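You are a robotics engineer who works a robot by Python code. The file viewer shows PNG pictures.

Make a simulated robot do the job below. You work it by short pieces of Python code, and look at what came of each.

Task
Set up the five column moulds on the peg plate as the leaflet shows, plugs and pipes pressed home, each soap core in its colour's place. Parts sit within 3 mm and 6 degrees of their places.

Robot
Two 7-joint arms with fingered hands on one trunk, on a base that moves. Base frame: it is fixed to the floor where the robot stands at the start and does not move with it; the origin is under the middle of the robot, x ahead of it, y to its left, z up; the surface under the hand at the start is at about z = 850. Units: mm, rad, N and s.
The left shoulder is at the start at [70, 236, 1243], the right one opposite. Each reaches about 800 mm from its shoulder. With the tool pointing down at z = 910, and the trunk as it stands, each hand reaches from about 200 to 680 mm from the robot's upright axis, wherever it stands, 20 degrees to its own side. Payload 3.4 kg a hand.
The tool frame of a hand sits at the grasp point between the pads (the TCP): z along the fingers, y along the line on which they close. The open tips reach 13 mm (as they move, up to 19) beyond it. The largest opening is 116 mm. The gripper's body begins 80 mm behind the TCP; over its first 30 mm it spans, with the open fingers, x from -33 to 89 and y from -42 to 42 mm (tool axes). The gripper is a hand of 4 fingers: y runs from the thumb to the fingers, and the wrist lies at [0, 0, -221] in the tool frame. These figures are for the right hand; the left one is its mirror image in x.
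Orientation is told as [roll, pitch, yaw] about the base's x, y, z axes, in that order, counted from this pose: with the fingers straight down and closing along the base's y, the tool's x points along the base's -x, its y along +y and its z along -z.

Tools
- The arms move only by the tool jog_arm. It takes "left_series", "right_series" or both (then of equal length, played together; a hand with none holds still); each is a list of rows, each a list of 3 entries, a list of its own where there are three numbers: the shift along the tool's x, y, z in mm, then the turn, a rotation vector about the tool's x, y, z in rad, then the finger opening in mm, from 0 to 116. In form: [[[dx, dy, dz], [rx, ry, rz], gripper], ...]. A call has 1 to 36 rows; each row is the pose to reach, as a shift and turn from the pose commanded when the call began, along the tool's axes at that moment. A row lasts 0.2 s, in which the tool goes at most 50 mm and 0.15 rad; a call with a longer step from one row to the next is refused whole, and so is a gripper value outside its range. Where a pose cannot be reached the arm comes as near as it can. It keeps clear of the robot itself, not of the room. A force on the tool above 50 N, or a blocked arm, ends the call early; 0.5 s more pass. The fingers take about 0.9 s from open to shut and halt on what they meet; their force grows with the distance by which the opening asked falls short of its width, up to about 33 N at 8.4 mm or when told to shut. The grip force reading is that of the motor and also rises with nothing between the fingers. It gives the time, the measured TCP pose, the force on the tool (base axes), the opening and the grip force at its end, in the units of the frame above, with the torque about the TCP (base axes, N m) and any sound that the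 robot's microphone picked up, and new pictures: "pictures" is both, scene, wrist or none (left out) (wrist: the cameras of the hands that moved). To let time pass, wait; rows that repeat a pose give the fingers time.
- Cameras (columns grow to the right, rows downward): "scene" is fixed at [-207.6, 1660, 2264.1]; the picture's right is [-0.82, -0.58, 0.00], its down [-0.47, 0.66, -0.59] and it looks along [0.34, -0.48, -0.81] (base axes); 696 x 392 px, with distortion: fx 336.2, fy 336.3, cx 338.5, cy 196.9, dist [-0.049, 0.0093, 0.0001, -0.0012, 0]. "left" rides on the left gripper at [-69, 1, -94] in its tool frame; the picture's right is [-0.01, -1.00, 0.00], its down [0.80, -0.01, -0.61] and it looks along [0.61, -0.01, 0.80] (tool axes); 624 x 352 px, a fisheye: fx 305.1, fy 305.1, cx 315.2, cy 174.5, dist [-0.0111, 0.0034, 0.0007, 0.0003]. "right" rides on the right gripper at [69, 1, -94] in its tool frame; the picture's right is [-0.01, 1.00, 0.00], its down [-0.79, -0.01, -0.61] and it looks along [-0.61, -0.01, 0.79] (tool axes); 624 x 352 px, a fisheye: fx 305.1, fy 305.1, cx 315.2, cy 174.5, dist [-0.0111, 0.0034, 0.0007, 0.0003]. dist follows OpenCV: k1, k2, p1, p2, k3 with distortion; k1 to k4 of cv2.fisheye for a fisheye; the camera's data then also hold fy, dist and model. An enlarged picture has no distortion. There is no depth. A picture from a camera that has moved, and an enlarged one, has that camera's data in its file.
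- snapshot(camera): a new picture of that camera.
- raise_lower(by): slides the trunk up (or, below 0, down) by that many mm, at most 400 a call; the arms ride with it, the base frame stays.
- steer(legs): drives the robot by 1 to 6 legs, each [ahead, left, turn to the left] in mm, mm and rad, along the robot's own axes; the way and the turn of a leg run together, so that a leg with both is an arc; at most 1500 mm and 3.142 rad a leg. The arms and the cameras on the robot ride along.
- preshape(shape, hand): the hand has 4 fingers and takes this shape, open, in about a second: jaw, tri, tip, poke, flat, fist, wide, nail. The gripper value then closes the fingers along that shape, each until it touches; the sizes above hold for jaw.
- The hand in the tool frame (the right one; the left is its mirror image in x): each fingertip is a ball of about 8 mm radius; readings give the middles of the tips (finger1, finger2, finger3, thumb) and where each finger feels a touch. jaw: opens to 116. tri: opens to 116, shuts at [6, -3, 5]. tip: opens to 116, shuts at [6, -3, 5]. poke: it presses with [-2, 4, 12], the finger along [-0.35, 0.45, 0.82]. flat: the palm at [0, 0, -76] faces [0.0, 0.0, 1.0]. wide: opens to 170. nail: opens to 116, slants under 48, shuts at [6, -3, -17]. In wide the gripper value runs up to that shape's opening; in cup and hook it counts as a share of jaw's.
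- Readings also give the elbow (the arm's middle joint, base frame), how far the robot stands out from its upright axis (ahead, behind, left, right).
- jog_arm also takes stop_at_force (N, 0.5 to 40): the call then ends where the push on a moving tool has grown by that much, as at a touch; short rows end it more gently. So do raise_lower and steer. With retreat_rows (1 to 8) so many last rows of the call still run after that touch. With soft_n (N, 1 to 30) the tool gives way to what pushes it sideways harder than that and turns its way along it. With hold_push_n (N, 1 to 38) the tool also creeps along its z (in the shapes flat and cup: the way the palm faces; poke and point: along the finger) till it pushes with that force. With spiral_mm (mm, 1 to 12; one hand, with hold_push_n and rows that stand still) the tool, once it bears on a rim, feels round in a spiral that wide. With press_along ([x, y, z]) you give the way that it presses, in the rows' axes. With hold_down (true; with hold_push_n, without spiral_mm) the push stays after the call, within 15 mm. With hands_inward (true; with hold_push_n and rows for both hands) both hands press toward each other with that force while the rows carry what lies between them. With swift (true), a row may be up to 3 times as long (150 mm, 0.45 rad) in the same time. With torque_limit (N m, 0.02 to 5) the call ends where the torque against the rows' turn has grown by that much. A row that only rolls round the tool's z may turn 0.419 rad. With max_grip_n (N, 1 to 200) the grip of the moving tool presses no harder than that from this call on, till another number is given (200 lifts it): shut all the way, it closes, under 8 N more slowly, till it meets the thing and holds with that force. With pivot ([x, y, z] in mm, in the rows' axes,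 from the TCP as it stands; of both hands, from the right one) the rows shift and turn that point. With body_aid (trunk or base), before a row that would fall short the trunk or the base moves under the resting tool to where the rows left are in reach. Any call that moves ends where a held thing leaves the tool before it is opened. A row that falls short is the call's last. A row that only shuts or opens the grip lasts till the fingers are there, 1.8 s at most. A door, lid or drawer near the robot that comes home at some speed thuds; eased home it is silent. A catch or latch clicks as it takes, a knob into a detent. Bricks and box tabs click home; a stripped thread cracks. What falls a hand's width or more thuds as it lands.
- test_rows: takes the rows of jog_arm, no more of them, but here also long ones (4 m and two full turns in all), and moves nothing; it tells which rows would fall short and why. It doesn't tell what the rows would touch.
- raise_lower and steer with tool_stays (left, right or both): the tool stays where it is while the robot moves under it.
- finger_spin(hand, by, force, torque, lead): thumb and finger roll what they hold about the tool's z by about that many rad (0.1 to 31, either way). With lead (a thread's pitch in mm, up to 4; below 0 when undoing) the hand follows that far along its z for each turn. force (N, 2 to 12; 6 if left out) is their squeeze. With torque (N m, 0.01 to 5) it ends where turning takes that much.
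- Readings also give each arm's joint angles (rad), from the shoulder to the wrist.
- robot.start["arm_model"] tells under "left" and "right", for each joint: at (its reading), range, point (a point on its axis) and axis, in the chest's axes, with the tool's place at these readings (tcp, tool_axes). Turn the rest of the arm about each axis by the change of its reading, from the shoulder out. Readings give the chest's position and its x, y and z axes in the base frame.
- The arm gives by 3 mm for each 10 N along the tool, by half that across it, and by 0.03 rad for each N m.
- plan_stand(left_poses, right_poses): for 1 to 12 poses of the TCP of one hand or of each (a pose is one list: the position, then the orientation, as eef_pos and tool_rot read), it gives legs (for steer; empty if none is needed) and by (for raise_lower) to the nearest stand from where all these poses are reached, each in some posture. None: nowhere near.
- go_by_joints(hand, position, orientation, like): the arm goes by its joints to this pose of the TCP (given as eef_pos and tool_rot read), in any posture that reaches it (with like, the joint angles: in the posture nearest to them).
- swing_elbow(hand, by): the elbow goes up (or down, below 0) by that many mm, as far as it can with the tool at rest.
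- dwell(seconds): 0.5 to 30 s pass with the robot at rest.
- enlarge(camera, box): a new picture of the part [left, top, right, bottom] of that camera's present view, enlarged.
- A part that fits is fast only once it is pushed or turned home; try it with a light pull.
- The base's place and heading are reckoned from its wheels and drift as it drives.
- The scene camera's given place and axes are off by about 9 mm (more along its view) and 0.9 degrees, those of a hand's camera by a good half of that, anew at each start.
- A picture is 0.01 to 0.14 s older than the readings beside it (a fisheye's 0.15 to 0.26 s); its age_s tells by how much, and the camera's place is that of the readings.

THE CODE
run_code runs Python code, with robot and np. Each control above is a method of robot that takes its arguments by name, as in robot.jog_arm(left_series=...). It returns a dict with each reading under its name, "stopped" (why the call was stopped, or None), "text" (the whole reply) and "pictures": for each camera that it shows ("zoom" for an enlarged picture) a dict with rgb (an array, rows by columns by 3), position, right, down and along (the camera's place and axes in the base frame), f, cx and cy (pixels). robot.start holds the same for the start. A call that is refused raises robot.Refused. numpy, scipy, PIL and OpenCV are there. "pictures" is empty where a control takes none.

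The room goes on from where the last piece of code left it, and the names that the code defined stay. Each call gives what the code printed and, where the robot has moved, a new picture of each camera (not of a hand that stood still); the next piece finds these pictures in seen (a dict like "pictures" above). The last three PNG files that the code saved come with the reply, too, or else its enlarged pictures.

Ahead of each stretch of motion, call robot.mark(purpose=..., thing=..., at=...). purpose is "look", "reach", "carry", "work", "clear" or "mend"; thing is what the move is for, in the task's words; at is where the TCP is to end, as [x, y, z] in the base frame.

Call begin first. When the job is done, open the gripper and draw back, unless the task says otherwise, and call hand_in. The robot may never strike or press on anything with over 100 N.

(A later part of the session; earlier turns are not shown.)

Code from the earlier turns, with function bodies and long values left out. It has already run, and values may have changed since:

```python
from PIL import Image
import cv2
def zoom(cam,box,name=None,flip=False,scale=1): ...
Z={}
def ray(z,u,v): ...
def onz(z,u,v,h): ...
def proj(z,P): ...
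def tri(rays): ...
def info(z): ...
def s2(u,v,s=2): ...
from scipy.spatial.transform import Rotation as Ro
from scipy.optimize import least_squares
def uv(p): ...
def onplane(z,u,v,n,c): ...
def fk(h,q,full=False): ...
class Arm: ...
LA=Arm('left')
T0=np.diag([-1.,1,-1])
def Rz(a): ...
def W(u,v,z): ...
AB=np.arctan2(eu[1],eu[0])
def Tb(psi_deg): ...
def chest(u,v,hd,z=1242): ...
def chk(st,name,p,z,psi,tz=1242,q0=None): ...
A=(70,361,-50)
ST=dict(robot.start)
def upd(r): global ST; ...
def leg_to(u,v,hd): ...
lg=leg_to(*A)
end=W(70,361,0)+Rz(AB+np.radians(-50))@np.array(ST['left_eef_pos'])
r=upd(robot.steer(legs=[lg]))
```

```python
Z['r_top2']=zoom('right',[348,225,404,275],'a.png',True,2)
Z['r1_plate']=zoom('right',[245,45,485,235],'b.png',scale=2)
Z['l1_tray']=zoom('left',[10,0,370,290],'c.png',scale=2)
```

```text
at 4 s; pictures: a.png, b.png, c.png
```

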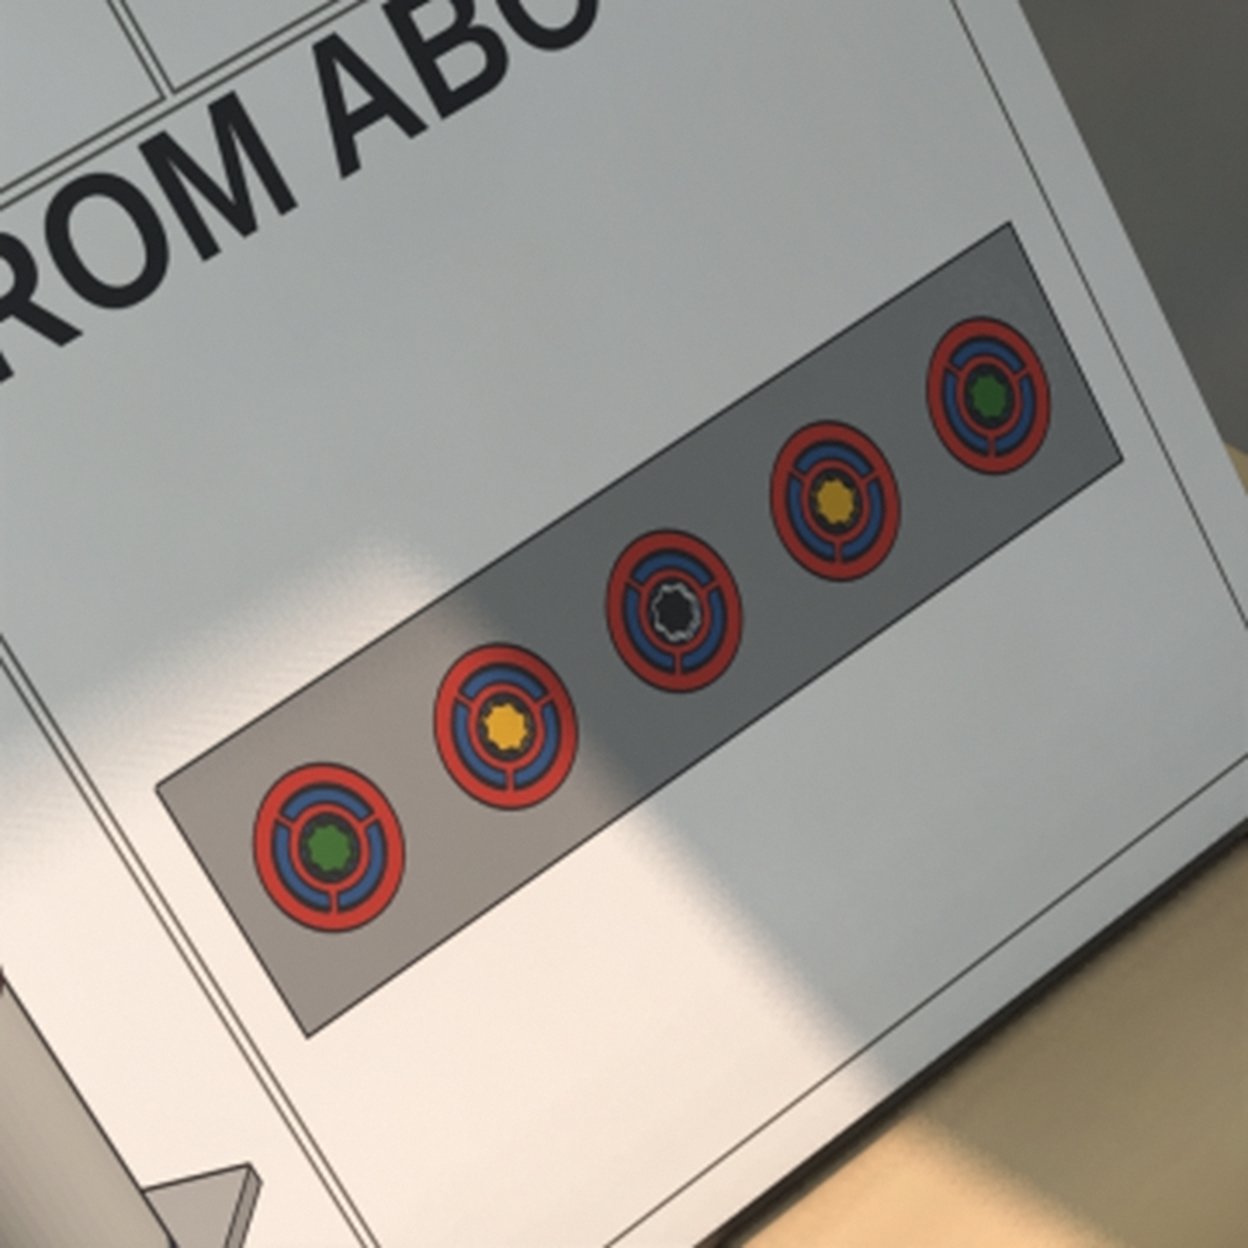

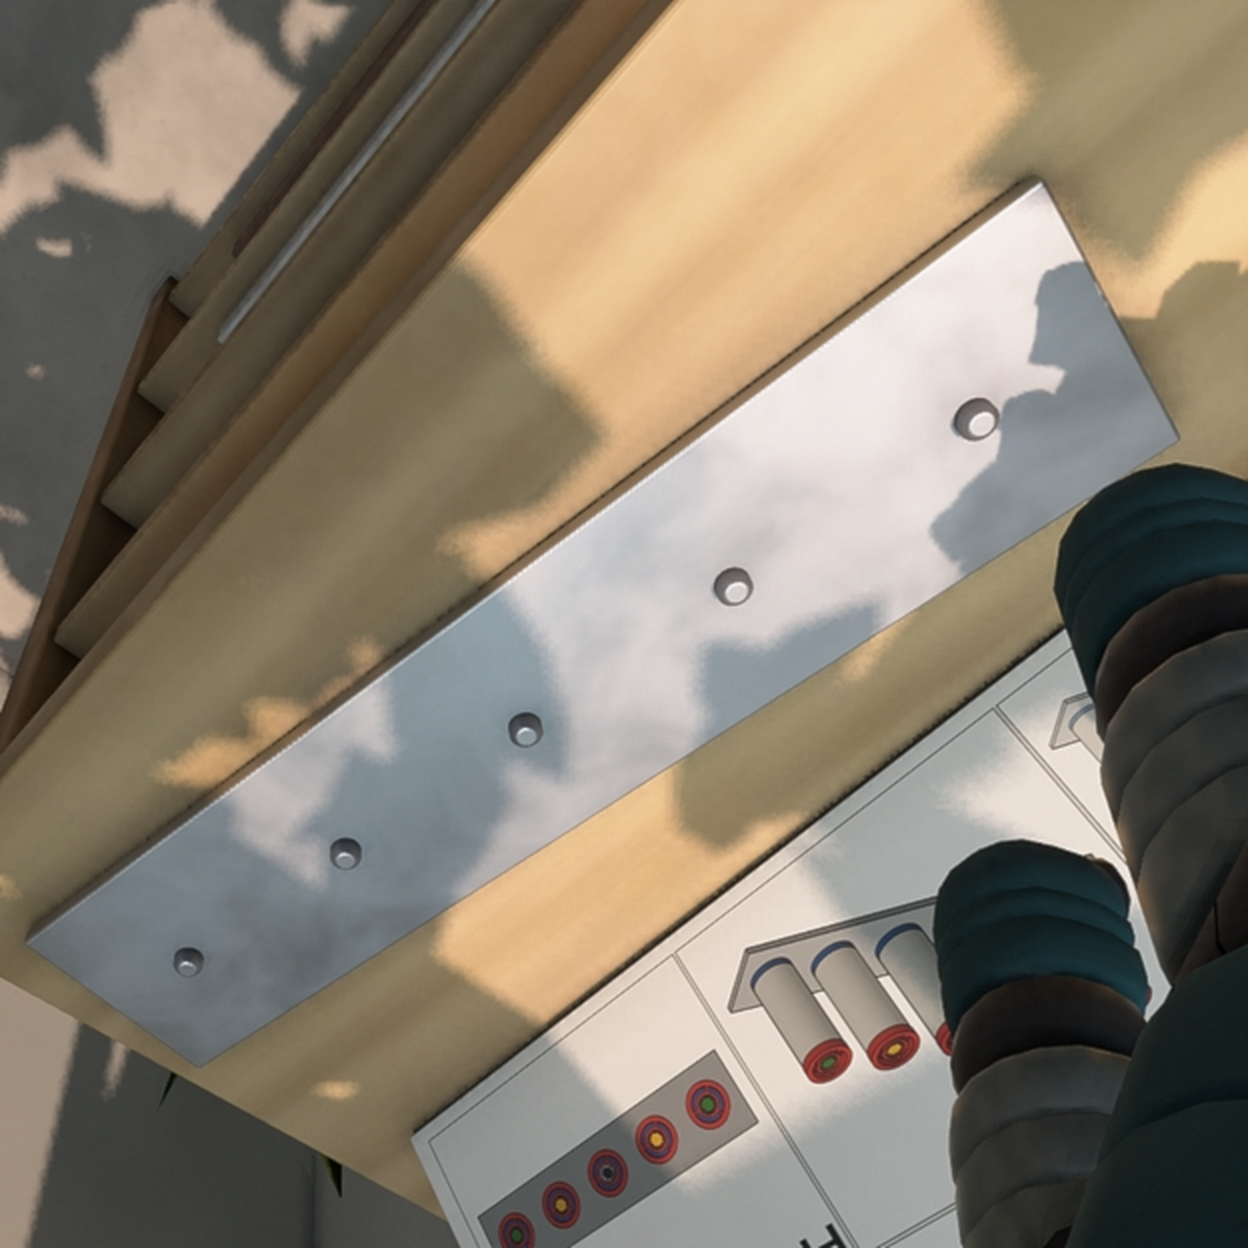

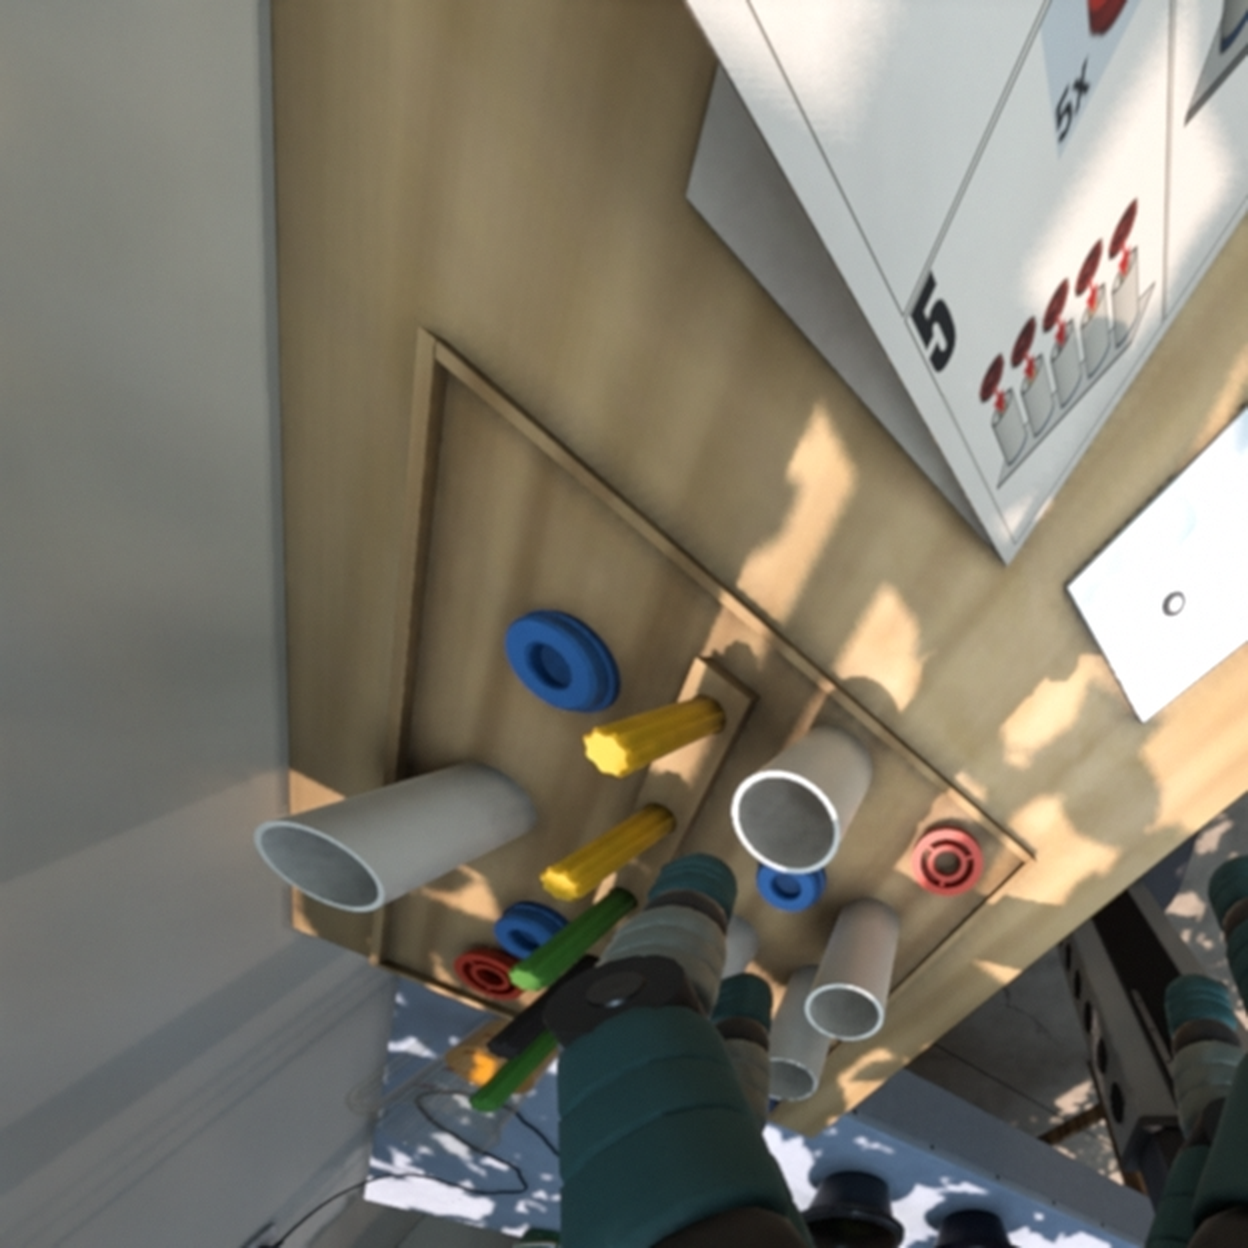

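```python
from scipy.ndimage import map_coordinates,gaussian_filter,gaussian_filter1d
np.set_printoptions(precision=2,suppress=True,linewidth=160)
CAL={'left':np.zeros(6),'right':np.zeros(6),'scene':np.zeros(6)}
for k in Z: Z[k]['cam']={'l':'left','r':'right','s':'scene'}[k[0]]
def campose(z,cal=None):
    c=CAL[z['cam']] if cal is None else cal
    R=np.array([z['right'],z['down'],z['along']],float).T;U,_,V=np.linalg.svd(R);R=U@V
    return np.array(z['position'],float)+R@c[:3],R@Ro.from_rotvec(c[3:]).as_matrix()
def proj(z,P,cal=None):
    o,R=campose(z,cal);Q=(np.atleast_2d(P)-o)@R
    return np.stack([z['cx']+z['f']*Q[:,0]/Q[:,2],z['cy']+z['f']*Q[:,1]/Q[:,2]],1)
def rays(z,px,cal=None):
    o,R=campose(z,cal);px=np.atleast_2d(px)
    d=np.stack([(px[:,0]-z['cx'])/z['f'],(px[:,1]-z['cy'])/z['f'],np.ones(len(px))],1)@R.T
    return o,d/np.linalg.norm(d,axis=1)[:,None]
def ray(z,u,v):
    o,d=rays(z,[u,v]);return o,d[0]
def back(z,px,h,cal=None):
    o,d=rays(z,px,cal);return o+d*((h-o[2])/d[:,2])[:,None]
def zoom(cam,box,name=None,flip=False,scale=1):
    z=dict(robot.enlarge(camera=cam,box=[float(b) for b in box])['pictures']['zoom']);z['cam']=cam
    if cam!='scene': z['tcp']=np.array(ST[cam+'_eef_pos']);z['rot']=np.array(ST[cam+'_tool_rot'])
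    if name: save(z['rgb'][::-1,::-1] if flip else z['rgb'],name,scale)
    return z
def save(im,name,scale=1):
    im=Image.fromarray(np.ascontiguousarray(im))
    if scale!=1: im=im.resize((int(im.width*scale),int(im.height*scale)),Image.LANCZOS)
    im.save(name)
def samp(z,px,sig=0.7):
    key='sm%.1f'%sig
    if key not in z: z[key]=gaussian_filter(np.sqrt(z['rgb'].astype(np.float32)/255),(sig,sig,0))
    return np.stack([map_coordinates(z[key][...,c],[px[...,1],px[...,0]],order=1,cval=np.nan) for c in range(3)],-1)
def circ(z,c,R,h,w=1.5,arc=None,fixR=False,n=120,iters=3,tol=None):
    """edge points of a level circle; arc=(centre deg, half width deg) in the base frame"""
    c=np.array(c[:2],float)
    th=np.linspace(0,2*np.pi,n,endpoint=False) if arc is None else np.concatenate([np.radians(np.linspace(a[0]-a[1],a[0]+a[1],max(8,int(n*a[1]/180)))) for a in np.atleast_2d(arc)])
    e=np.stack([np.cos(th),np.sin(th)],1);rng=np.random.default_rng(0)
    for it in range(iters):
        ww=w if it==0 else min(w,0.7)
        s=np.arange(-ww-0.3,ww+0.31,0.04)
        P=c+e[:,None,:]*(R+s)[None,:,None];P3=np.concatenate([P,np.full(P.shape[:2]+(1,),h)],-1)
        px=proj(z,P3.reshape(-1,3)).reshape(P.shape);I=samp(z,px)
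        g=np.linalg.norm(gaussian_filter1d(I,2.5,axis=1,order=1,mode='nearest'),axis=2);ok=~np.isnan(g).any(1);g=np.nan_to_num(g)
        g[:,:7]=0;g[:,-7:]=0;j=g.argmax(1);ok&=(j>7)&(j<len(s)-8)
        E=P[np.arange(len(th)),j][ok];EP=px[np.arange(len(th)),j][ok]
        if len(E)<6: return None
        t=tol or 0.15;best=None
        for _ in range(150):
            a=E[rng.choice(len(E),3,replace=False)];A_=2*(a[1:]-a[0])
            if abs(np.linalg.det(A_))<1e-3: continue
            cc=np.linalg.solve(A_,(a[1:]**2).sum(1)-(a[0]**2).sum());rr=np.linalg.norm(a[0]-cc)
            if abs(rr-R)>(0.5 if fixR else 1.5*w) or np.linalg.norm(cc-c)>2*w: continue
            sc=np.exp(-((np.linalg.norm(E-cc,axis=1)-rr)/t)**2).sum()
            if best is None or sc>best[0]: best=(sc,cc,rr)
        x0=np.r_[c,R] if best is None else np.r_[best[1],best[2]]
        f=lambda x:np.linalg.norm(E-x[:2],axis=1)-(R if fixR else x[2])
        x=least_squares(f,x0,loss='cauchy',f_scale=t*0.7).x;res=f(x);c=x[:2]
        if not fixR:R=x[2]
    inl=abs(res)<2*t
    return dict(c=np.r_[c,h],R=R,rms=res[inl].std() if inl.any() else 9,frac=inl.sum()/len(th),px=EP[inl],z=z)
def cfit(z,pts,h,s=1):
    E=back(z,np.array([s2(*p,s) for p in pts]),h)[:,:2]
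    x=np.linalg.lstsq(np.c_[2*E,np.ones(len(E))],(E**2).sum(1),rcond=None)[0]
    return np.r_[x[:2],h],np.sqrt(x[2]+x[:2]@x[:2])
def show(z,circs=(),name=None,scale=1.5,pts=()):
    im=cv2.resize(z['rgb'],None,fx=scale,fy=scale,interpolation=cv2.INTER_CUBIC).copy()
    for C in circs:
        if C is None: continue
        c,R=(C['c'],C['R']) if isinstance(C,dict) else C[:2]
        th=np.linspace(0,2*np.pi,48,endpoint=False)
        px=(proj(z,c+R*np.stack([np.cos(th),np.sin(th),0*th],1))+.5)*scale-.5
        for p in px:
            if np.all(np.abs(p)<5000): cv2.circle(im,(int(p[0]*16),int(p[1]*16)),20,(0,255,0) if isinstance(C,dict) else (255,0,255),-1,cv2.LINE_AA,4)
    for P in pts:
        p=(proj(z,P)[0]+.5)*scale-.5;cv2.drawMarker(im,(int(round(p[0])),int(round(p[1]))),(255,0,0),cv2.MARKER_CROSS,12,1)
    if name: save(im,name)
    return im
def pc(n,C): print(n,None if C is None else (C['c'],'R %.2f rms %.2f frac %.2f'%(C['R'],C['rms'],C['frac'])))
z=Z['l1_p1']
c,R=cfit(z,[(410,364),(252,520),(520,756),(664,605),(600,450)],975,1.5);Co=circ(z,c,R,975);pc('pipe top',Co)
Ci=circ(z,Co['c'],Co['R']*0.9,975,w=1);pc('pipe in',Ci)
c,R=cfit(z,[(550,205),(615,190),(700,213),(765,280),(787,370)],855,1.5);print('pipe bottom',c,R)
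z=Z['l1_r1']
for nm,pp in (('out',[(190,510),(468,252),(746,510),(470,766)]),('in',[(255,515),(467,319),(680,515),(467,710)]),('hub',[(317,515),(468,374),(619,515),(468,654)]),('hole',[(357,513),(468,412),(579,513),(468,618)])):
    c,R=cfit(z,pp,872,1.5);pc('cap '+nm,circ(z,c,R,872,w=0.7))
z=Z['l1_y2']
for nm,pp,h in (('top',[(143,285),(210,219),(340,300),(385,410),(315,474)],878),('sock out',[(197,315),(235,278),(300,315),(332,385),(295,418)],878)):
    c,R=cfit(z,pp,h,1.5);pc('plug '+nm,circ(z,c,R,h,w=0.7))
print('pegs',[onz(Z['r1_plate'],*s2(*p),866) for p in [(981,423),(736,591),(525,735),(344,859),(187,967)]])
print('peg1 left cam',onz(Z['l1_tray'],*s2(1172,604),866),'plate corner',onz(Z['l1_tray'],*s2(1143,720),858),onz(Z['r1_plate'],*s2(1043,181),858))
print('tri peg1',tri([ray(Z['r1_plate'],*s2(981,423)),ray(Z['l1_tray'],*s2(1172,604))]))
print('tri corner',tri([ray(Z['r1_plate'],*s2(1043,181)),ray(Z['l1_tray'],*s2(1143,720))]))
```

```text
pipe top (array([693.76, 196.63, 975.  ]), 'R 28.73 rms 0.06 frac 0.99')
pipe in (array([693.75, 196.6 , 975.  ]), 'R 25.88 rms 0.04 frac 1.00')
pipe bottom [693.6  197.11 855.  ] 28.903036046149513
cap out (array([585.24, 227.12, 872.  ]), 'R 29.60 rms 0.05 frac 1.00')
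cap in (array([585.22, 227.13, 872.  ]), 'R 22.54 rms 0.04 frac 0.98')
cap hub (array([585.41, 226.68, 872.  ]), 'R 16.13 rms 0.06 frac 1.00')
cap hole (array([585.43, 226.68, 872.  ]), 'R 11.92 rms 0.04 frac 1.00')
plug top (array([870.62, 205.86, 878.  ]), 'R 23.19 rms 0.06 frac 0.88')
plug sock out (array([870.67, 205.93, 878.  ]), 'R 13.14 rms 0.06 frac 1.00')
pegs [array([531.7 ,  15.36, 866.  ]), array([496.07, -62.18, 866.  ]), array([ 460.05, -140.01,  866.  ]), array([ 424.46, -217.34,  866.  ]), array([ 389.24, -294.26,  866.  ])]
peg1 left cam [530.7   14.17 866.  ] plate corner [501.99  72.33 858.  ] [506.27  76.13 858.  ]
tri peg1 (array([531.1 ,  14.95, 867.12]), [0.5778055023584313, 0.5778055023584461])
tri corner (array([503.88,  74.25, 862.59]), [1.885613344761228, 1.8856133447612338])
at 4 s; pictures: none, as the robot has not moved
```

```python
from scipy.spatial.transform import Slerp
def meas(h='left'): return np.array(ST[h+'_eef_pos'],float),Ro.from_euler('xyz',ST[h+'_tool_rot']).as_matrix()@T0
CMD={h:(meas(h)[0],Rz(ST['robot x, y, heading'][2])@T0) for h in ('left','right')}
def yaw_of(R): M=R@T0;return np.arctan2(M[1,0],M[0,0])
def smooth_poly(pts,rad):
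    pts=[np.array(p,float) for p in pts];out=[pts[0]]
    for i in range(1,len(pts)-1):
        a,b,c=pts[i-1:i+2];r_=rad[i-1] if np.ndim(rad) else rad
        la,lc=np.linalg.norm(a-b),np.linalg.norm(c-b)
        ra=min(r_,la*(1 if i==1 else .5));rc=min(r_,lc*(1 if i==len(pts)-2 else .5))
        p0=b+(a-b)/la*ra;p2=b+(c-b)/lc*rc
        out+=[(1-t)**2*p0+2*t*(1-t)*b+t*t*p2 for t in np.linspace(0,1,15)]
    out.append(pts[-1]);out=np.array(out);s=np.r_[0,np.cumsum(np.linalg.norm(np.diff(out,axis=0),axis=1))]
    return out,s
def plan(h,pts,R1=None,dyaw=None,g=None,g0=None,rad=50,vmax=45,v0=12,v1=8,acc=12,turn=(0,1),gspan=(0,0.7),n=None):
    """poses along a rounded polyline; the turn and the opening change on the way"""
    P0,R0=CMD[h];out,s=smooth_poly([P0]+list(pts),rad);Ltot=s[-1]
    if dyaw is None and R1 is not None: rv=Ro.from_matrix(R1@R0.T).as_rotvec()
    else: rv=np.array([0,0,dyaw or 0.])
    ang=np.linalg.norm(rv);x=np.linspace(0,1,2001)
    f=np.clip((x-turn[0])/(turn[1]-turn[0]),0,1);f=0.75*f+0.25*(3*f*f-2*f**3)
    v=np.minimum(vmax,np.minimum(np.sqrt(v0**2+2*acc*x*Ltot),np.sqrt(v1**2+2*acc*(1-x)*Ltot)))
    dt=np.maximum(Ltot/2000/((v[1:]+v[:-1])/2),np.diff(f)*ang/0.14);t=np.r_[0,np.cumsum(dt)]
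    N=n or max(1,int(np.ceil(t[-1])));xs=np.interp(np.arange(1,N+1)/N*t[-1],t,x)
    g0=GR[h] if g0 is None else g0;g=g0 if g is None else g;ps=[]
    for xi in xs:
        P=np.array([np.interp(xi*Ltot,s,out[:,k]) for k in range(3)])
        gi=g0+(g-g0)*np.clip((xi-gspan[0])/(gspan[1]-gspan[0]),0,1)
        if abs(gi-g)<3.5: gi=g
        elif abs(gi-g0)<3.5: gi=g0
        ps.append((P,Ro.from_rotvec(rv*np.interp(xi,x,f)).as_matrix()@R0,float(gi)))
    return ps
GR={'left':116.,'right':116.}
def rows(h,ps):
    P0,R0=CMD[h]
    return [[(R0.T@(P-P0)).round(3).tolist(),Ro.from_matrix(R0.T@R).as_rotvec().round(5).tolist(),round(g,2)] for P,R,g in ps]
def test(left=None,right=None):
    kw={h+'_series':rows(h,p) for h,p in (('left',left),('right',right)) if p}
    t=robot.test_rows(**kw);return t['text']
def state(r=None,h='left'):
    P,R=meas(h);Pc,Rc=CMD[h]
    print('t',ST['clock'],'tcp',P,'uv',uv(P)[:2].round(0),'yawb %.1f'%np.degrees(yaw_of(R)-AB),'meas-cmd',P-Pc,Ro.from_matrix(R@Rc.T).as_rotvec()*1000,'F',ST[h+'_wrist_force'],'M',ST[h+'_moment'],'w',ST[h+'_grip_width'],'gf',ST[h+'_finger_force'])
    print('  q',ST[h+'_joint angles'],'elbow',uv(np.array(ST[h+'_elbow'])).round(0),'chest z',ST['chest position'][2])
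    if r is not None:
        ex={k:v for k,v in r.items() if k not in robot.start}
        if r['stopped'] or ex: print('  STOP' if r['stopped'] else '  ',r['stopped'] or '',ex)
def go(left=None,right=None,quiet=False,**kw):
    d={h:p for h,p in (('left',left),('right',right)) if p}
    r=upd(robot.jog_arm(**{h+'_series':rows(h,p) for h,p in d.items()},**kw))
    for h,p in d.items():
        CMD[h]=(p[-1][0].copy(),p[-1][1].copy());GR[h]=p[-1][2]
        if not quiet: state(r,h)
    return r
b1=np.array([676,638,878.])
pl=plan('left',[W(535,560,1100),np.r_[b1[:2],1020]],R1=Tb(-75),g=64,rad=150)
Tr=Rz(AB)@Ro.from_euler('y',-np.radians(32)).as_matrix()@T0
pr=plan('right',[W(280,75,945)],R1=Tr,n=len(pl))
print(len(pl),test(pl,pr))
```

```text
14 left hand would fall short: row 8, 9, 10, 11, 12, 13, 14 (row 8: joint 2, 6 at its end (1 is at the shoulder); short by 27.0 mm and 0.035 rad; another posture of the arm reaches the last pose; with body_aid the robot looks for a place from which the rows are in reach)
left fingertips at the last pose, as now bent (base frame): [[741.0, 618.0, 1016.0], [742.0, 656.0, 1016.0], [610.0, 661.0, 1016.0], [609.0, 623.0, 1016.0]]
right fingertips at the last pose, as now bent (base frame): [[294.0, 57.0, 931.0], [325.0, 48.0, 951.0], [286.0, -79.0, 951.0], [255.0, -69.0, 931.0]]
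at 4 s; pictures: scene
```

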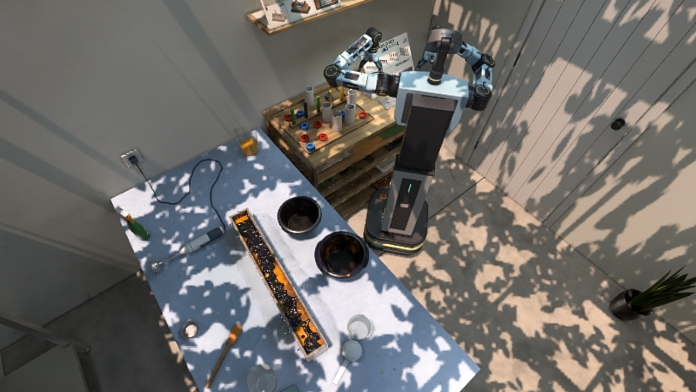

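```python
for nm,pts in {
 'wide':[W(640,480,1060),W(600,720,1040),np.r_[b1[:2],1000]],
 'wide2':[W(640,480,1050),W(600,720,1030),np.r_[b1[:2],960]],
 'mid':[W(580,480,1040),W(560,700,1030),np.r_[b1[:2],960]],
 'low':[W(540,450,1030),W(520,680,1020),np.r_[b1[:2],960]],
 }.items():
    pl=plan('left',pts+[np.r_[b1[:2],870]],R1=Tb(-75),g=64,rad=100)
    print(nm,len(pl),test(pl).split('\n')[0])
def scan(P,T,c=None,R=None,n=60):
    c=np.array(ST['chest position']) if c is None else c;R=np.array(ST['chest axes']).T if R is None else R
    rng=np.random.default_rng(1);sol=[]
    for i in range(n):
        q,e,el=LA.ik(R.T@(P-c),R.T@T,rng.uniform(LA.rng[:,0],LA.rng[:,1]),it=60,marg=0.0)
        if e<1: sol.append(np.r_[q,uv(R@el+c)])
    sol=np.array(sol);return sol[np.argsort(sol[:,0])] if len(sol) else sol
print(scan(np.r_[b1[:2],870],Tb(-75),n=80))
```

```text
wide 18 left hand would fall short: row 12, 13, 14, 15, 16, 17, 18 (row 12: joint 2, 6 at its end (1 is at the shoulder); short by 45.0 mm and 0.035 rad; another posture of the arm reaches the last pose; with body_aid the robot looks for a place from which the rows are in reach)
wide2 18 left hand would fall short: row 12, 13, 14, 15, 16 (row 12: joint 2 at its end (1 is at the shoulder); short by 34.0 mm and 0.017 rad; another posture of the arm reaches the last pose; with body_aid the robot looks for a place from which the rows are in reach)
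mid 17 left hand would fall short: row 10, 11, 12, 13, 14, 15, 16, 17 (row 10: joint 2 at its end (1 is at the shoulder); short by 43.0 mm and 0.035 rad; another posture of the arm reaches the last pose; with body_aid the robot looks for a place from which the rows are in reach)
low 16 left hand would fall short: row 8, 9, 10, 11, 12, 13, 14, 15, 16 (row 8: joint 2 at its end (1 is at the shoulder); short by 34.0 mm and 0.035 rad; another posture of the arm reaches the last pose; with body_aid the robot looks for a place from which the rows are in reach)
[[  -1.15    0.14    1.33    1.77    1.13   -1.49   -0.05  179.04  691.03 1127.99]
 [  -1.14    1.99   -1.33    1.77    1.5     0.92    1.38  538.43  578.13 1273.25]
 [  -1.14    0.14    1.34    1.77    1.12   -1.5    -0.06  179.23  689.87 1125.59]
 [  -0.94    0.11    1.46    1.77    0.95   -1.66   -0.15  188.67  666.01 1082.33]
 [  -0.89    0.1     1.49    1.77    0.9    -1.7    -0.18  193.17  658.93 1071.35]
 [  -0.88    1.98   -1.5     1.77   -1.74   -0.82   -1.75  528.05  592.46 1294.03]
 [  -0.8     0.1     1.54    1.77    0.82   -1.75   -0.23  201.66  647.62 1055.32]
 [  -0.68    0.1     1.62    1.77    0.7    -1.83   -0.31  216.64  631.21 1035.01]
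 [  -0.56    0.11    1.7     1.77   -2.57    1.9     2.73  235.8   613.77 1016.99]
 [  -0.39    1.99   -1.8     1.77    1.18    0.65    1.47  501.73  619.74 1326.21]
 [  -0.37    2.     -1.81    1.77   -1.97   -0.65   -1.67  500.69  620.66 1327.16]
 [  -0.28    2.     -1.87    1.77    1.12    0.61    1.49  494.73  625.85 1332.19]
 [  -0.27    2.01   -1.87    1.77   -2.02   -0.61   -1.64  494.03  626.44 1332.76]
 [  -0.26    2.01   -1.88    1.77    1.11    0.61    1.5   492.85  627.43 1333.67]
 [  -0.22    2.01   -1.9     1.77    1.08    0.59    1.52  490.05  629.75 1335.77]
 [  -0.21    2.01   -1.91    1.77    1.08    0.59    1.52  489.48  630.22 1336.19]
 [  -0.21    2.01   -1.91    1.77    1.08    0.59    1.52  489.31  630.36 1336.31]
 [   0.15    2.09   -2.09    1.77   -2.39   -0.46   -1.42  455.4   655.16 1354.53]
 [   0.2     2.11   -2.11    1.77   -2.46   -0.44   -1.37  448.95  659.35 1356.8 ]
 [   0.21    2.11   -2.12    1.77   -2.48   -0.43   -1.36  447.95  659.99 1357.12]
 [   0.34    2.16   -2.17    1.77   -2.7    -0.39   -1.2   429.78  671.01 1361.75]
 [   0.35    0.47    2.17    1.77   -0.58   -1.89   -1.3   439.14  513.81 1017.9 ]
 [   0.35    2.16   -2.17    1.77   -2.71   -0.39   -1.19  428.87  671.54 1361.92]
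 [   0.37    2.17   -2.18    1.77    0.38    0.39    1.99  425.31  673.58 1362.53]
 [   0.41    2.18   -2.19    1.77   -2.84   -0.38   -1.09  419.4   676.87 1363.4 ]
 [   0.42    2.19   -2.19    1.77    0.29    0.38    2.06  418.35  677.45 1363.51]
 [   0.42    2.19   -2.2     1.77   -2.86   -0.38   -1.07  417.89  677.69 1363.58]
 [   0.42    2.19   -2.2     1.77   -2.86   -0.38   -1.07  417.86  677.71 1363.58]
 [   0.58    2.26   -2.23    1.77   -0.1     0.37    2.37  391.27  691.29 1364.59]
 [   0.61    0.63    2.24    1.77   -0.86   -1.73   -1.49  491.83  507.54 1062.38]
 [   0.61    0.63    2.24    1.77    2.28    1.73    1.65  492.19  507.55 1062.79]
 [   0.69    2.32   -2.25    1.77    2.77   -0.38   -0.56  370.61  700.62 1362.66]
 [   0.87    2.42   -2.25    1.77   -0.81    0.47    2.9   330.79  715.71 1352.35]
 [   0.88    2.43   -2.25    1.77   -0.82    0.48    2.91  328.89  716.33 1351.64]
 [   0.89    2.44   -2.25    1.77   -0.85    0.49    2.93  326.46  717.12 1350.7 ]
 [   0.96    2.48   -2.25    1.77   -0.96    0.53    3.    312.47  721.33 1344.63]
 [   1.09    0.91    2.22    1.77    1.91    1.38    1.45  543.96  524.54 1158.65]
 [   1.29    0.99    2.17    1.77    1.8     1.26    1.41  549.73  536.15 1191.22]
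 [   1.42    1.03    2.11    1.77    1.74    1.18    1.39  550.57  544.55 1211.1 ]
 [   1.48    1.05    2.09    1.77    1.71    1.15    1.39  550.32  548.16 1218.96]
 [   1.49    1.06    2.08    1.77   -1.44   -1.14   -1.75  550.23  548.94 1220.64]
 [   1.6     1.08    2.03    1.77    1.66    1.09    1.38  548.95  555.3  1233.52]
 [   1.96    1.14    1.83    1.77    1.52    0.94    1.38  539.72  576.04 1269.98]
 [   2.08    1.15    1.76    1.77   -1.67   -0.89   -1.76  535.68  582.28 1279.59]
 [   2.26    1.16    1.65    1.77    1.41    0.83    1.39  528.25  592.22 1293.68]
 [   2.59    1.16    1.44    1.77    1.27    0.71    1.43  511.9   610.16 1315.94]
 [   2.77    1.15    1.33    1.77    1.18    0.65    1.47  500.92  620.46 1326.94]
 [   2.82    1.14    1.3     1.77   -1.99   -0.63   -1.66  497.44  623.51 1329.98]
 [   2.82    1.14    1.3     1.77   -2.     -0.63   -1.66  497.23  623.69 1330.15]
 [   2.83    1.14    1.29    1.77   -2.     -0.62   -1.65  496.56  624.28 1330.71]
 [   2.93    1.13    1.24    1.77   -2.06   -0.59   -1.62  489.5   630.19 1336.18]
 [   2.94    1.13    1.23    1.77    1.07    0.59    1.52  488.64  630.89 1336.79]
 [   2.94    1.12    1.23    1.77    1.07    0.58    1.52  488.17  631.28 1337.13]
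 [   2.96    1.12    1.22    1.77   -2.09   -0.58   -1.61  486.65  632.48 1338.2 ]
 [   2.97    1.12    1.21    1.77    1.05    0.58    1.53  486.37  632.72 1338.38]]
at 4 s; pictures: scene
```

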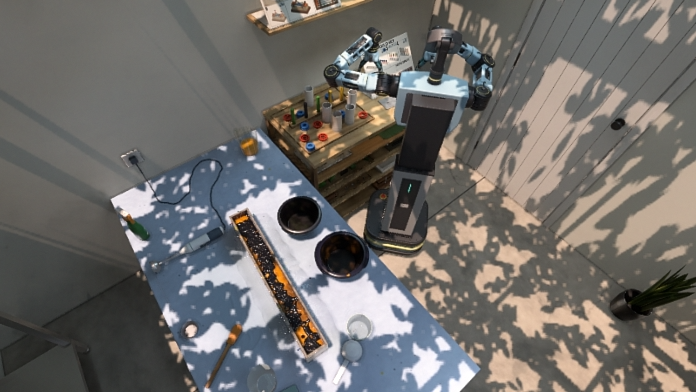

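```python
z=Z['l1_y2']
o,d=ray(z,*s2(430,598,1.5))
for hr in (870,875):
    c,R=cfit(z,[(680,436),(712,430),(760,462),(775,505),(760,536),(735,542)],hr,1.5)
    t=((c[:2]-o[:2])@d[:2])/(d[:2]@d[:2]);print('hole',c,R,'core top',o+t*d)
def RB(x,y,z_):
    bx,by,th=ST['robot x, y, heading'];return Rz(th)@np.array([x,y,z_])+np.array([bx,by,0])
th=ST['robot x, y, heading'][2]
b4=np.array([870.6,205.9,878.])
pl=plan('left',[np.r_[b4[:2]-[45,12],1075],np.r_[b4[:2],985]],R1=Tb(-62),g=64,rad=110,n=12)
Tr=Rz(th+np.radians(64))@Ro.from_euler('y',-np.radians(32)).as_matrix()@T0
pr=plan('right',[RB(351,-195,950)],R1=Tr,n=12)
print(len(pl),test(pl,pr))
print(np.array([uv(p[0]) for p in pl]))
print('fingers of the right hand on the way',np.array([max(uv(p[0]+p[1]@np.array([x,y,13]))[0] for x in(-33,33) for y in (-74,74)) for p in pr]),[round(p[0][2]) for p in pr])
```

```text
hole [779.21 194.68 870.  ] 12.114550447413054 core top [779.85 193.98 980.93]
hole [777.31 192.92 875.  ] 11.937488909191249 core top [777.93 192.23 984.31]
12 right hand would fall short: row 8, 9 (row 8: joint 4 at its end (1 is at the shoulder); short by 10.0 mm and 0.035 rad; another posture of the arm reaches the last pose; with body_aid the robot looks for a place from which the rows are in reach)
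left fingertips at the last pose, as now bent (base frame): [[938.0, 201.0, 980.0], [931.0, 238.0, 980.0], [802.0, 213.0, 980.0], [809.0, 176.0, 980.0]]
right fingertips at the last pose, as now bent (base frame): [[122.0, -5.0, 936.0], [154.0, -6.0, 956.0], [151.0, -138.0, 956.0], [118.0, -137.0, 936.0]]
[[ 559.22  319.63 1114.23]
 [ 575.4   329.87 1110.55]
 [ 597.32  343.76 1105.56]
 [ 624.57  361.01 1099.36]
 [ 652.87  378.93 1092.52]
 [ 680.36  396.32 1082.12]
 [ 706.29  412.72 1067.15]
 [ 729.77  427.54 1047.33]
 [ 747.86  438.94 1025.9 ]
 [ 759.86  446.5  1007.33]
 [ 767.19  451.1   993.33]
 [ 771.12  453.56  985.  ]]
fingers of the right hand on the way [372.04 357.5  338.38 319.19 299.68 279.57 258.65 236.74 223.46 215.47 208.87 204.89] [1159, 1141, 1118, 1097, 1077, 1057, 1038, 1017, 996, 974, 959, 950]
at 4 s; pictures: scene
```

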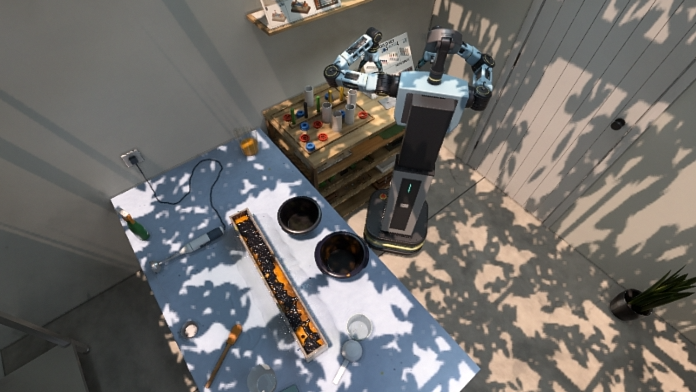

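```python
pr=plan('right',[RB(410,-100,1060),RB(362,-200,950)],R1=Tr,n=12,rad=150)
t=test(pl,pr);print(t)
if 'short' not in t.split('\n')[0].replace('no row would fall short','').replace('none','') or 'would fall short: row' not in t:
    robot.mark(purpose='reach',thing='blue plug',at=[b4[0],b4[1],873])
    r=go(pl,pr)
```

```text
every row is in reach
left fingertips at the last pose, as now bent (base frame): [[938.0, 201.0, 980.0], [931.0, 238.0, 980.0], [802.0, 213.0, 980.0], [809.0, 176.0, 980.0]]
right fingertips at the last pose, as now bent (base frame): [[122.0, -17.0, 936.0], [154.0, -18.0, 956.0], [151.0, -150.0, 956.0], [118.0, -149.0, 936.0]]
t 7.7 tcp [869.3 206.7 985.6] uv [770. 454.] yawb -61.6 meas-cmd [-1.3  0.8  0.6] [4.52 2.92 7.56] F [0.7, 0.0, 0.2] M [-0.02, 0.02, -0.03] w 63.7 gf 0.1
  q [0.536, 1.529, -0.607, 1.374, 1.548, -1.497, 1.168] elbow [ 514.  622. 1232.] chest z 1244.2
    {"left joints allow a turn about the tool's z of": [4.014, -1.745], "right joints allow a turn about the tool's z of": [4.887, -1.047]}
t 7.7 tcp [134.3 -84.2 952. ] uv [153. -41.] yawb 15.4 meas-cmd [-1.87  0.35  2.  ] [-5.81  4.68 -4.71] F [0.4, -0.2, 0.4] M [0.02, -0.04, 0.0] w 115.9 gf 0.1
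  q [1.07, 1.56, -1.484, 2.389, 1.433, -0.761, -1.908] elbow [-251.  -43. 1229.] chest z 1244.2
    {"left joints allow a turn about the tool's z of": [4.014, -1.745], "right joints allow a turn about the tool's z of": [4.887, -1.047]}
at 8 s; pictures: scene, right, left
```

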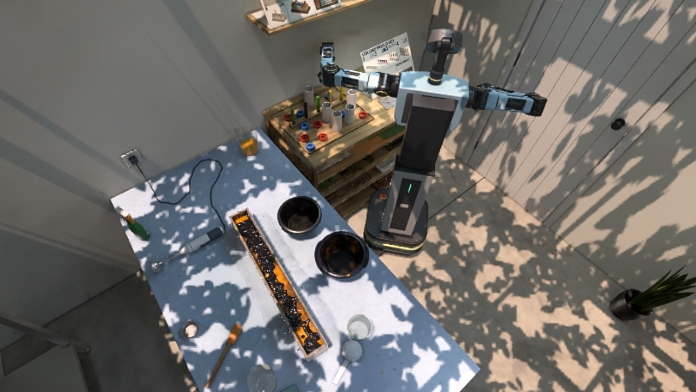

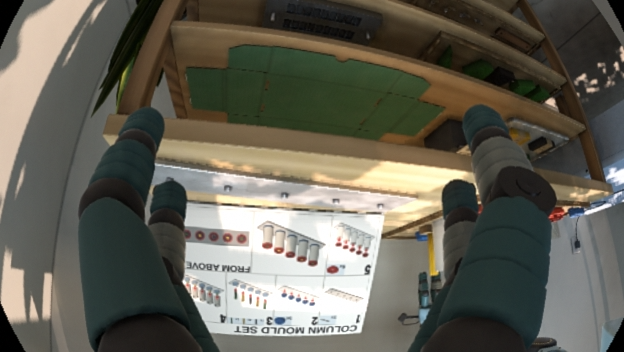

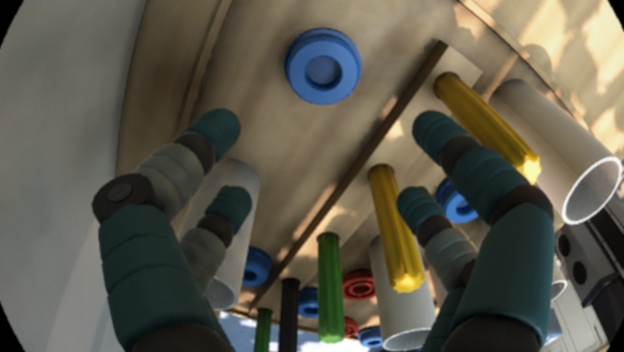

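```python
def fishproj(cam,P,cal=None):
    """pixel in the raw picture of a hand camera, from the present readings"""
    p,R=meas(cam);s=-1 if cam=='left' else 1
    zc=dict(cam=cam,position=p+R@MOUNT[cam][0],**{k:R@MOUNT[cam][1][:,i] for i,k in enumerate(('right','down','along'))})
    o,Rc=campose(zc,cal);Q=(np.atleast_2d(P)-o)@Rc;rr=np.hypot(Q[:,0],Q[:,1]);t=np.arctan2(rr,Q[:,2])
    td=t*(1-0.0111*t**2+0.0034*t**4+0.0007*t**6+0.0003*t**8)
    return np.stack([315.2+305.1*td*Q[:,0]/rr,174.5+305.1*td*Q[:,1]/rr],1)
MOUNT={}
for h in ('left','right'):
    pic=robot.start['pictures'][h];p=np.array(robot.start[h+'_eef_pos']);R=Ro.from_euler('xyz',robot.start[h+'_tool_rot']).as_matrix()@T0
    MOUNT[h]=(R.T@(np.array(pic['position'])-p),R.T@np.array([pic['right'],pic['down'],pic['along']]).T);print(MOUNT[h])
def look(cam,P,rad,name=None,scale=1.5,minhalf=26,flip=False):
    P=np.atleast_2d(P);pts=np.concatenate([P+rad*np.array(d) for d in [(1,0,0),(-1,0,0),(0,1,0),(0,-1,0),(.7,.7,0),(-.7,.7,0),(.7,-.7,0),(-.7,-.7,0)]])
    px=fishproj(cam,pts);lo,hi=px.min(0),px.max(0);c=(lo+hi)/2;hf=np.maximum((hi-lo)/2,minhalf)
    box=[max(0,c[0]-hf[0]),max(0,c[1]-hf[1]),min(623,c[0]+hf[0]),min(351,c[1]+hf[1])]
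    return zoom(cam,box,name,flip,scale)
z=Z['l2_b4']=look('left',b4-[0,0,8],36)
Cs=circ(z,b4+[0,0,0],13.1,878,w=4);pc('sock',Cs)
show(z,[Cs],'a.png')
Z['l2_right']=zoom('left',[420,40,623,250],'b.png',scale=1.5)
Z['l2_all']=zoom('left',[80,60,560,351],'c.png',scale=2)
```

```text
(array([-68.01,   0.73, -95.74]), array([[-0.01,  0.8 ,  0.61],
       [-1.  , -0.01, -0.01],
       [-0.  , -0.61,  0.8 ]]))
(array([ 68.79,   0.08, -94.26]), array([[-0.01, -0.79, -0.61],
       [ 1.  , -0.01, -0.01],
       [ 0.  , -0.61,  0.79]]))
sock (array([864.5 , 203.88, 878.  ]), 'R 13.36 rms 0.02 frac 1.00')
at 8 s; pictures: a.png, b.png, c.png
```

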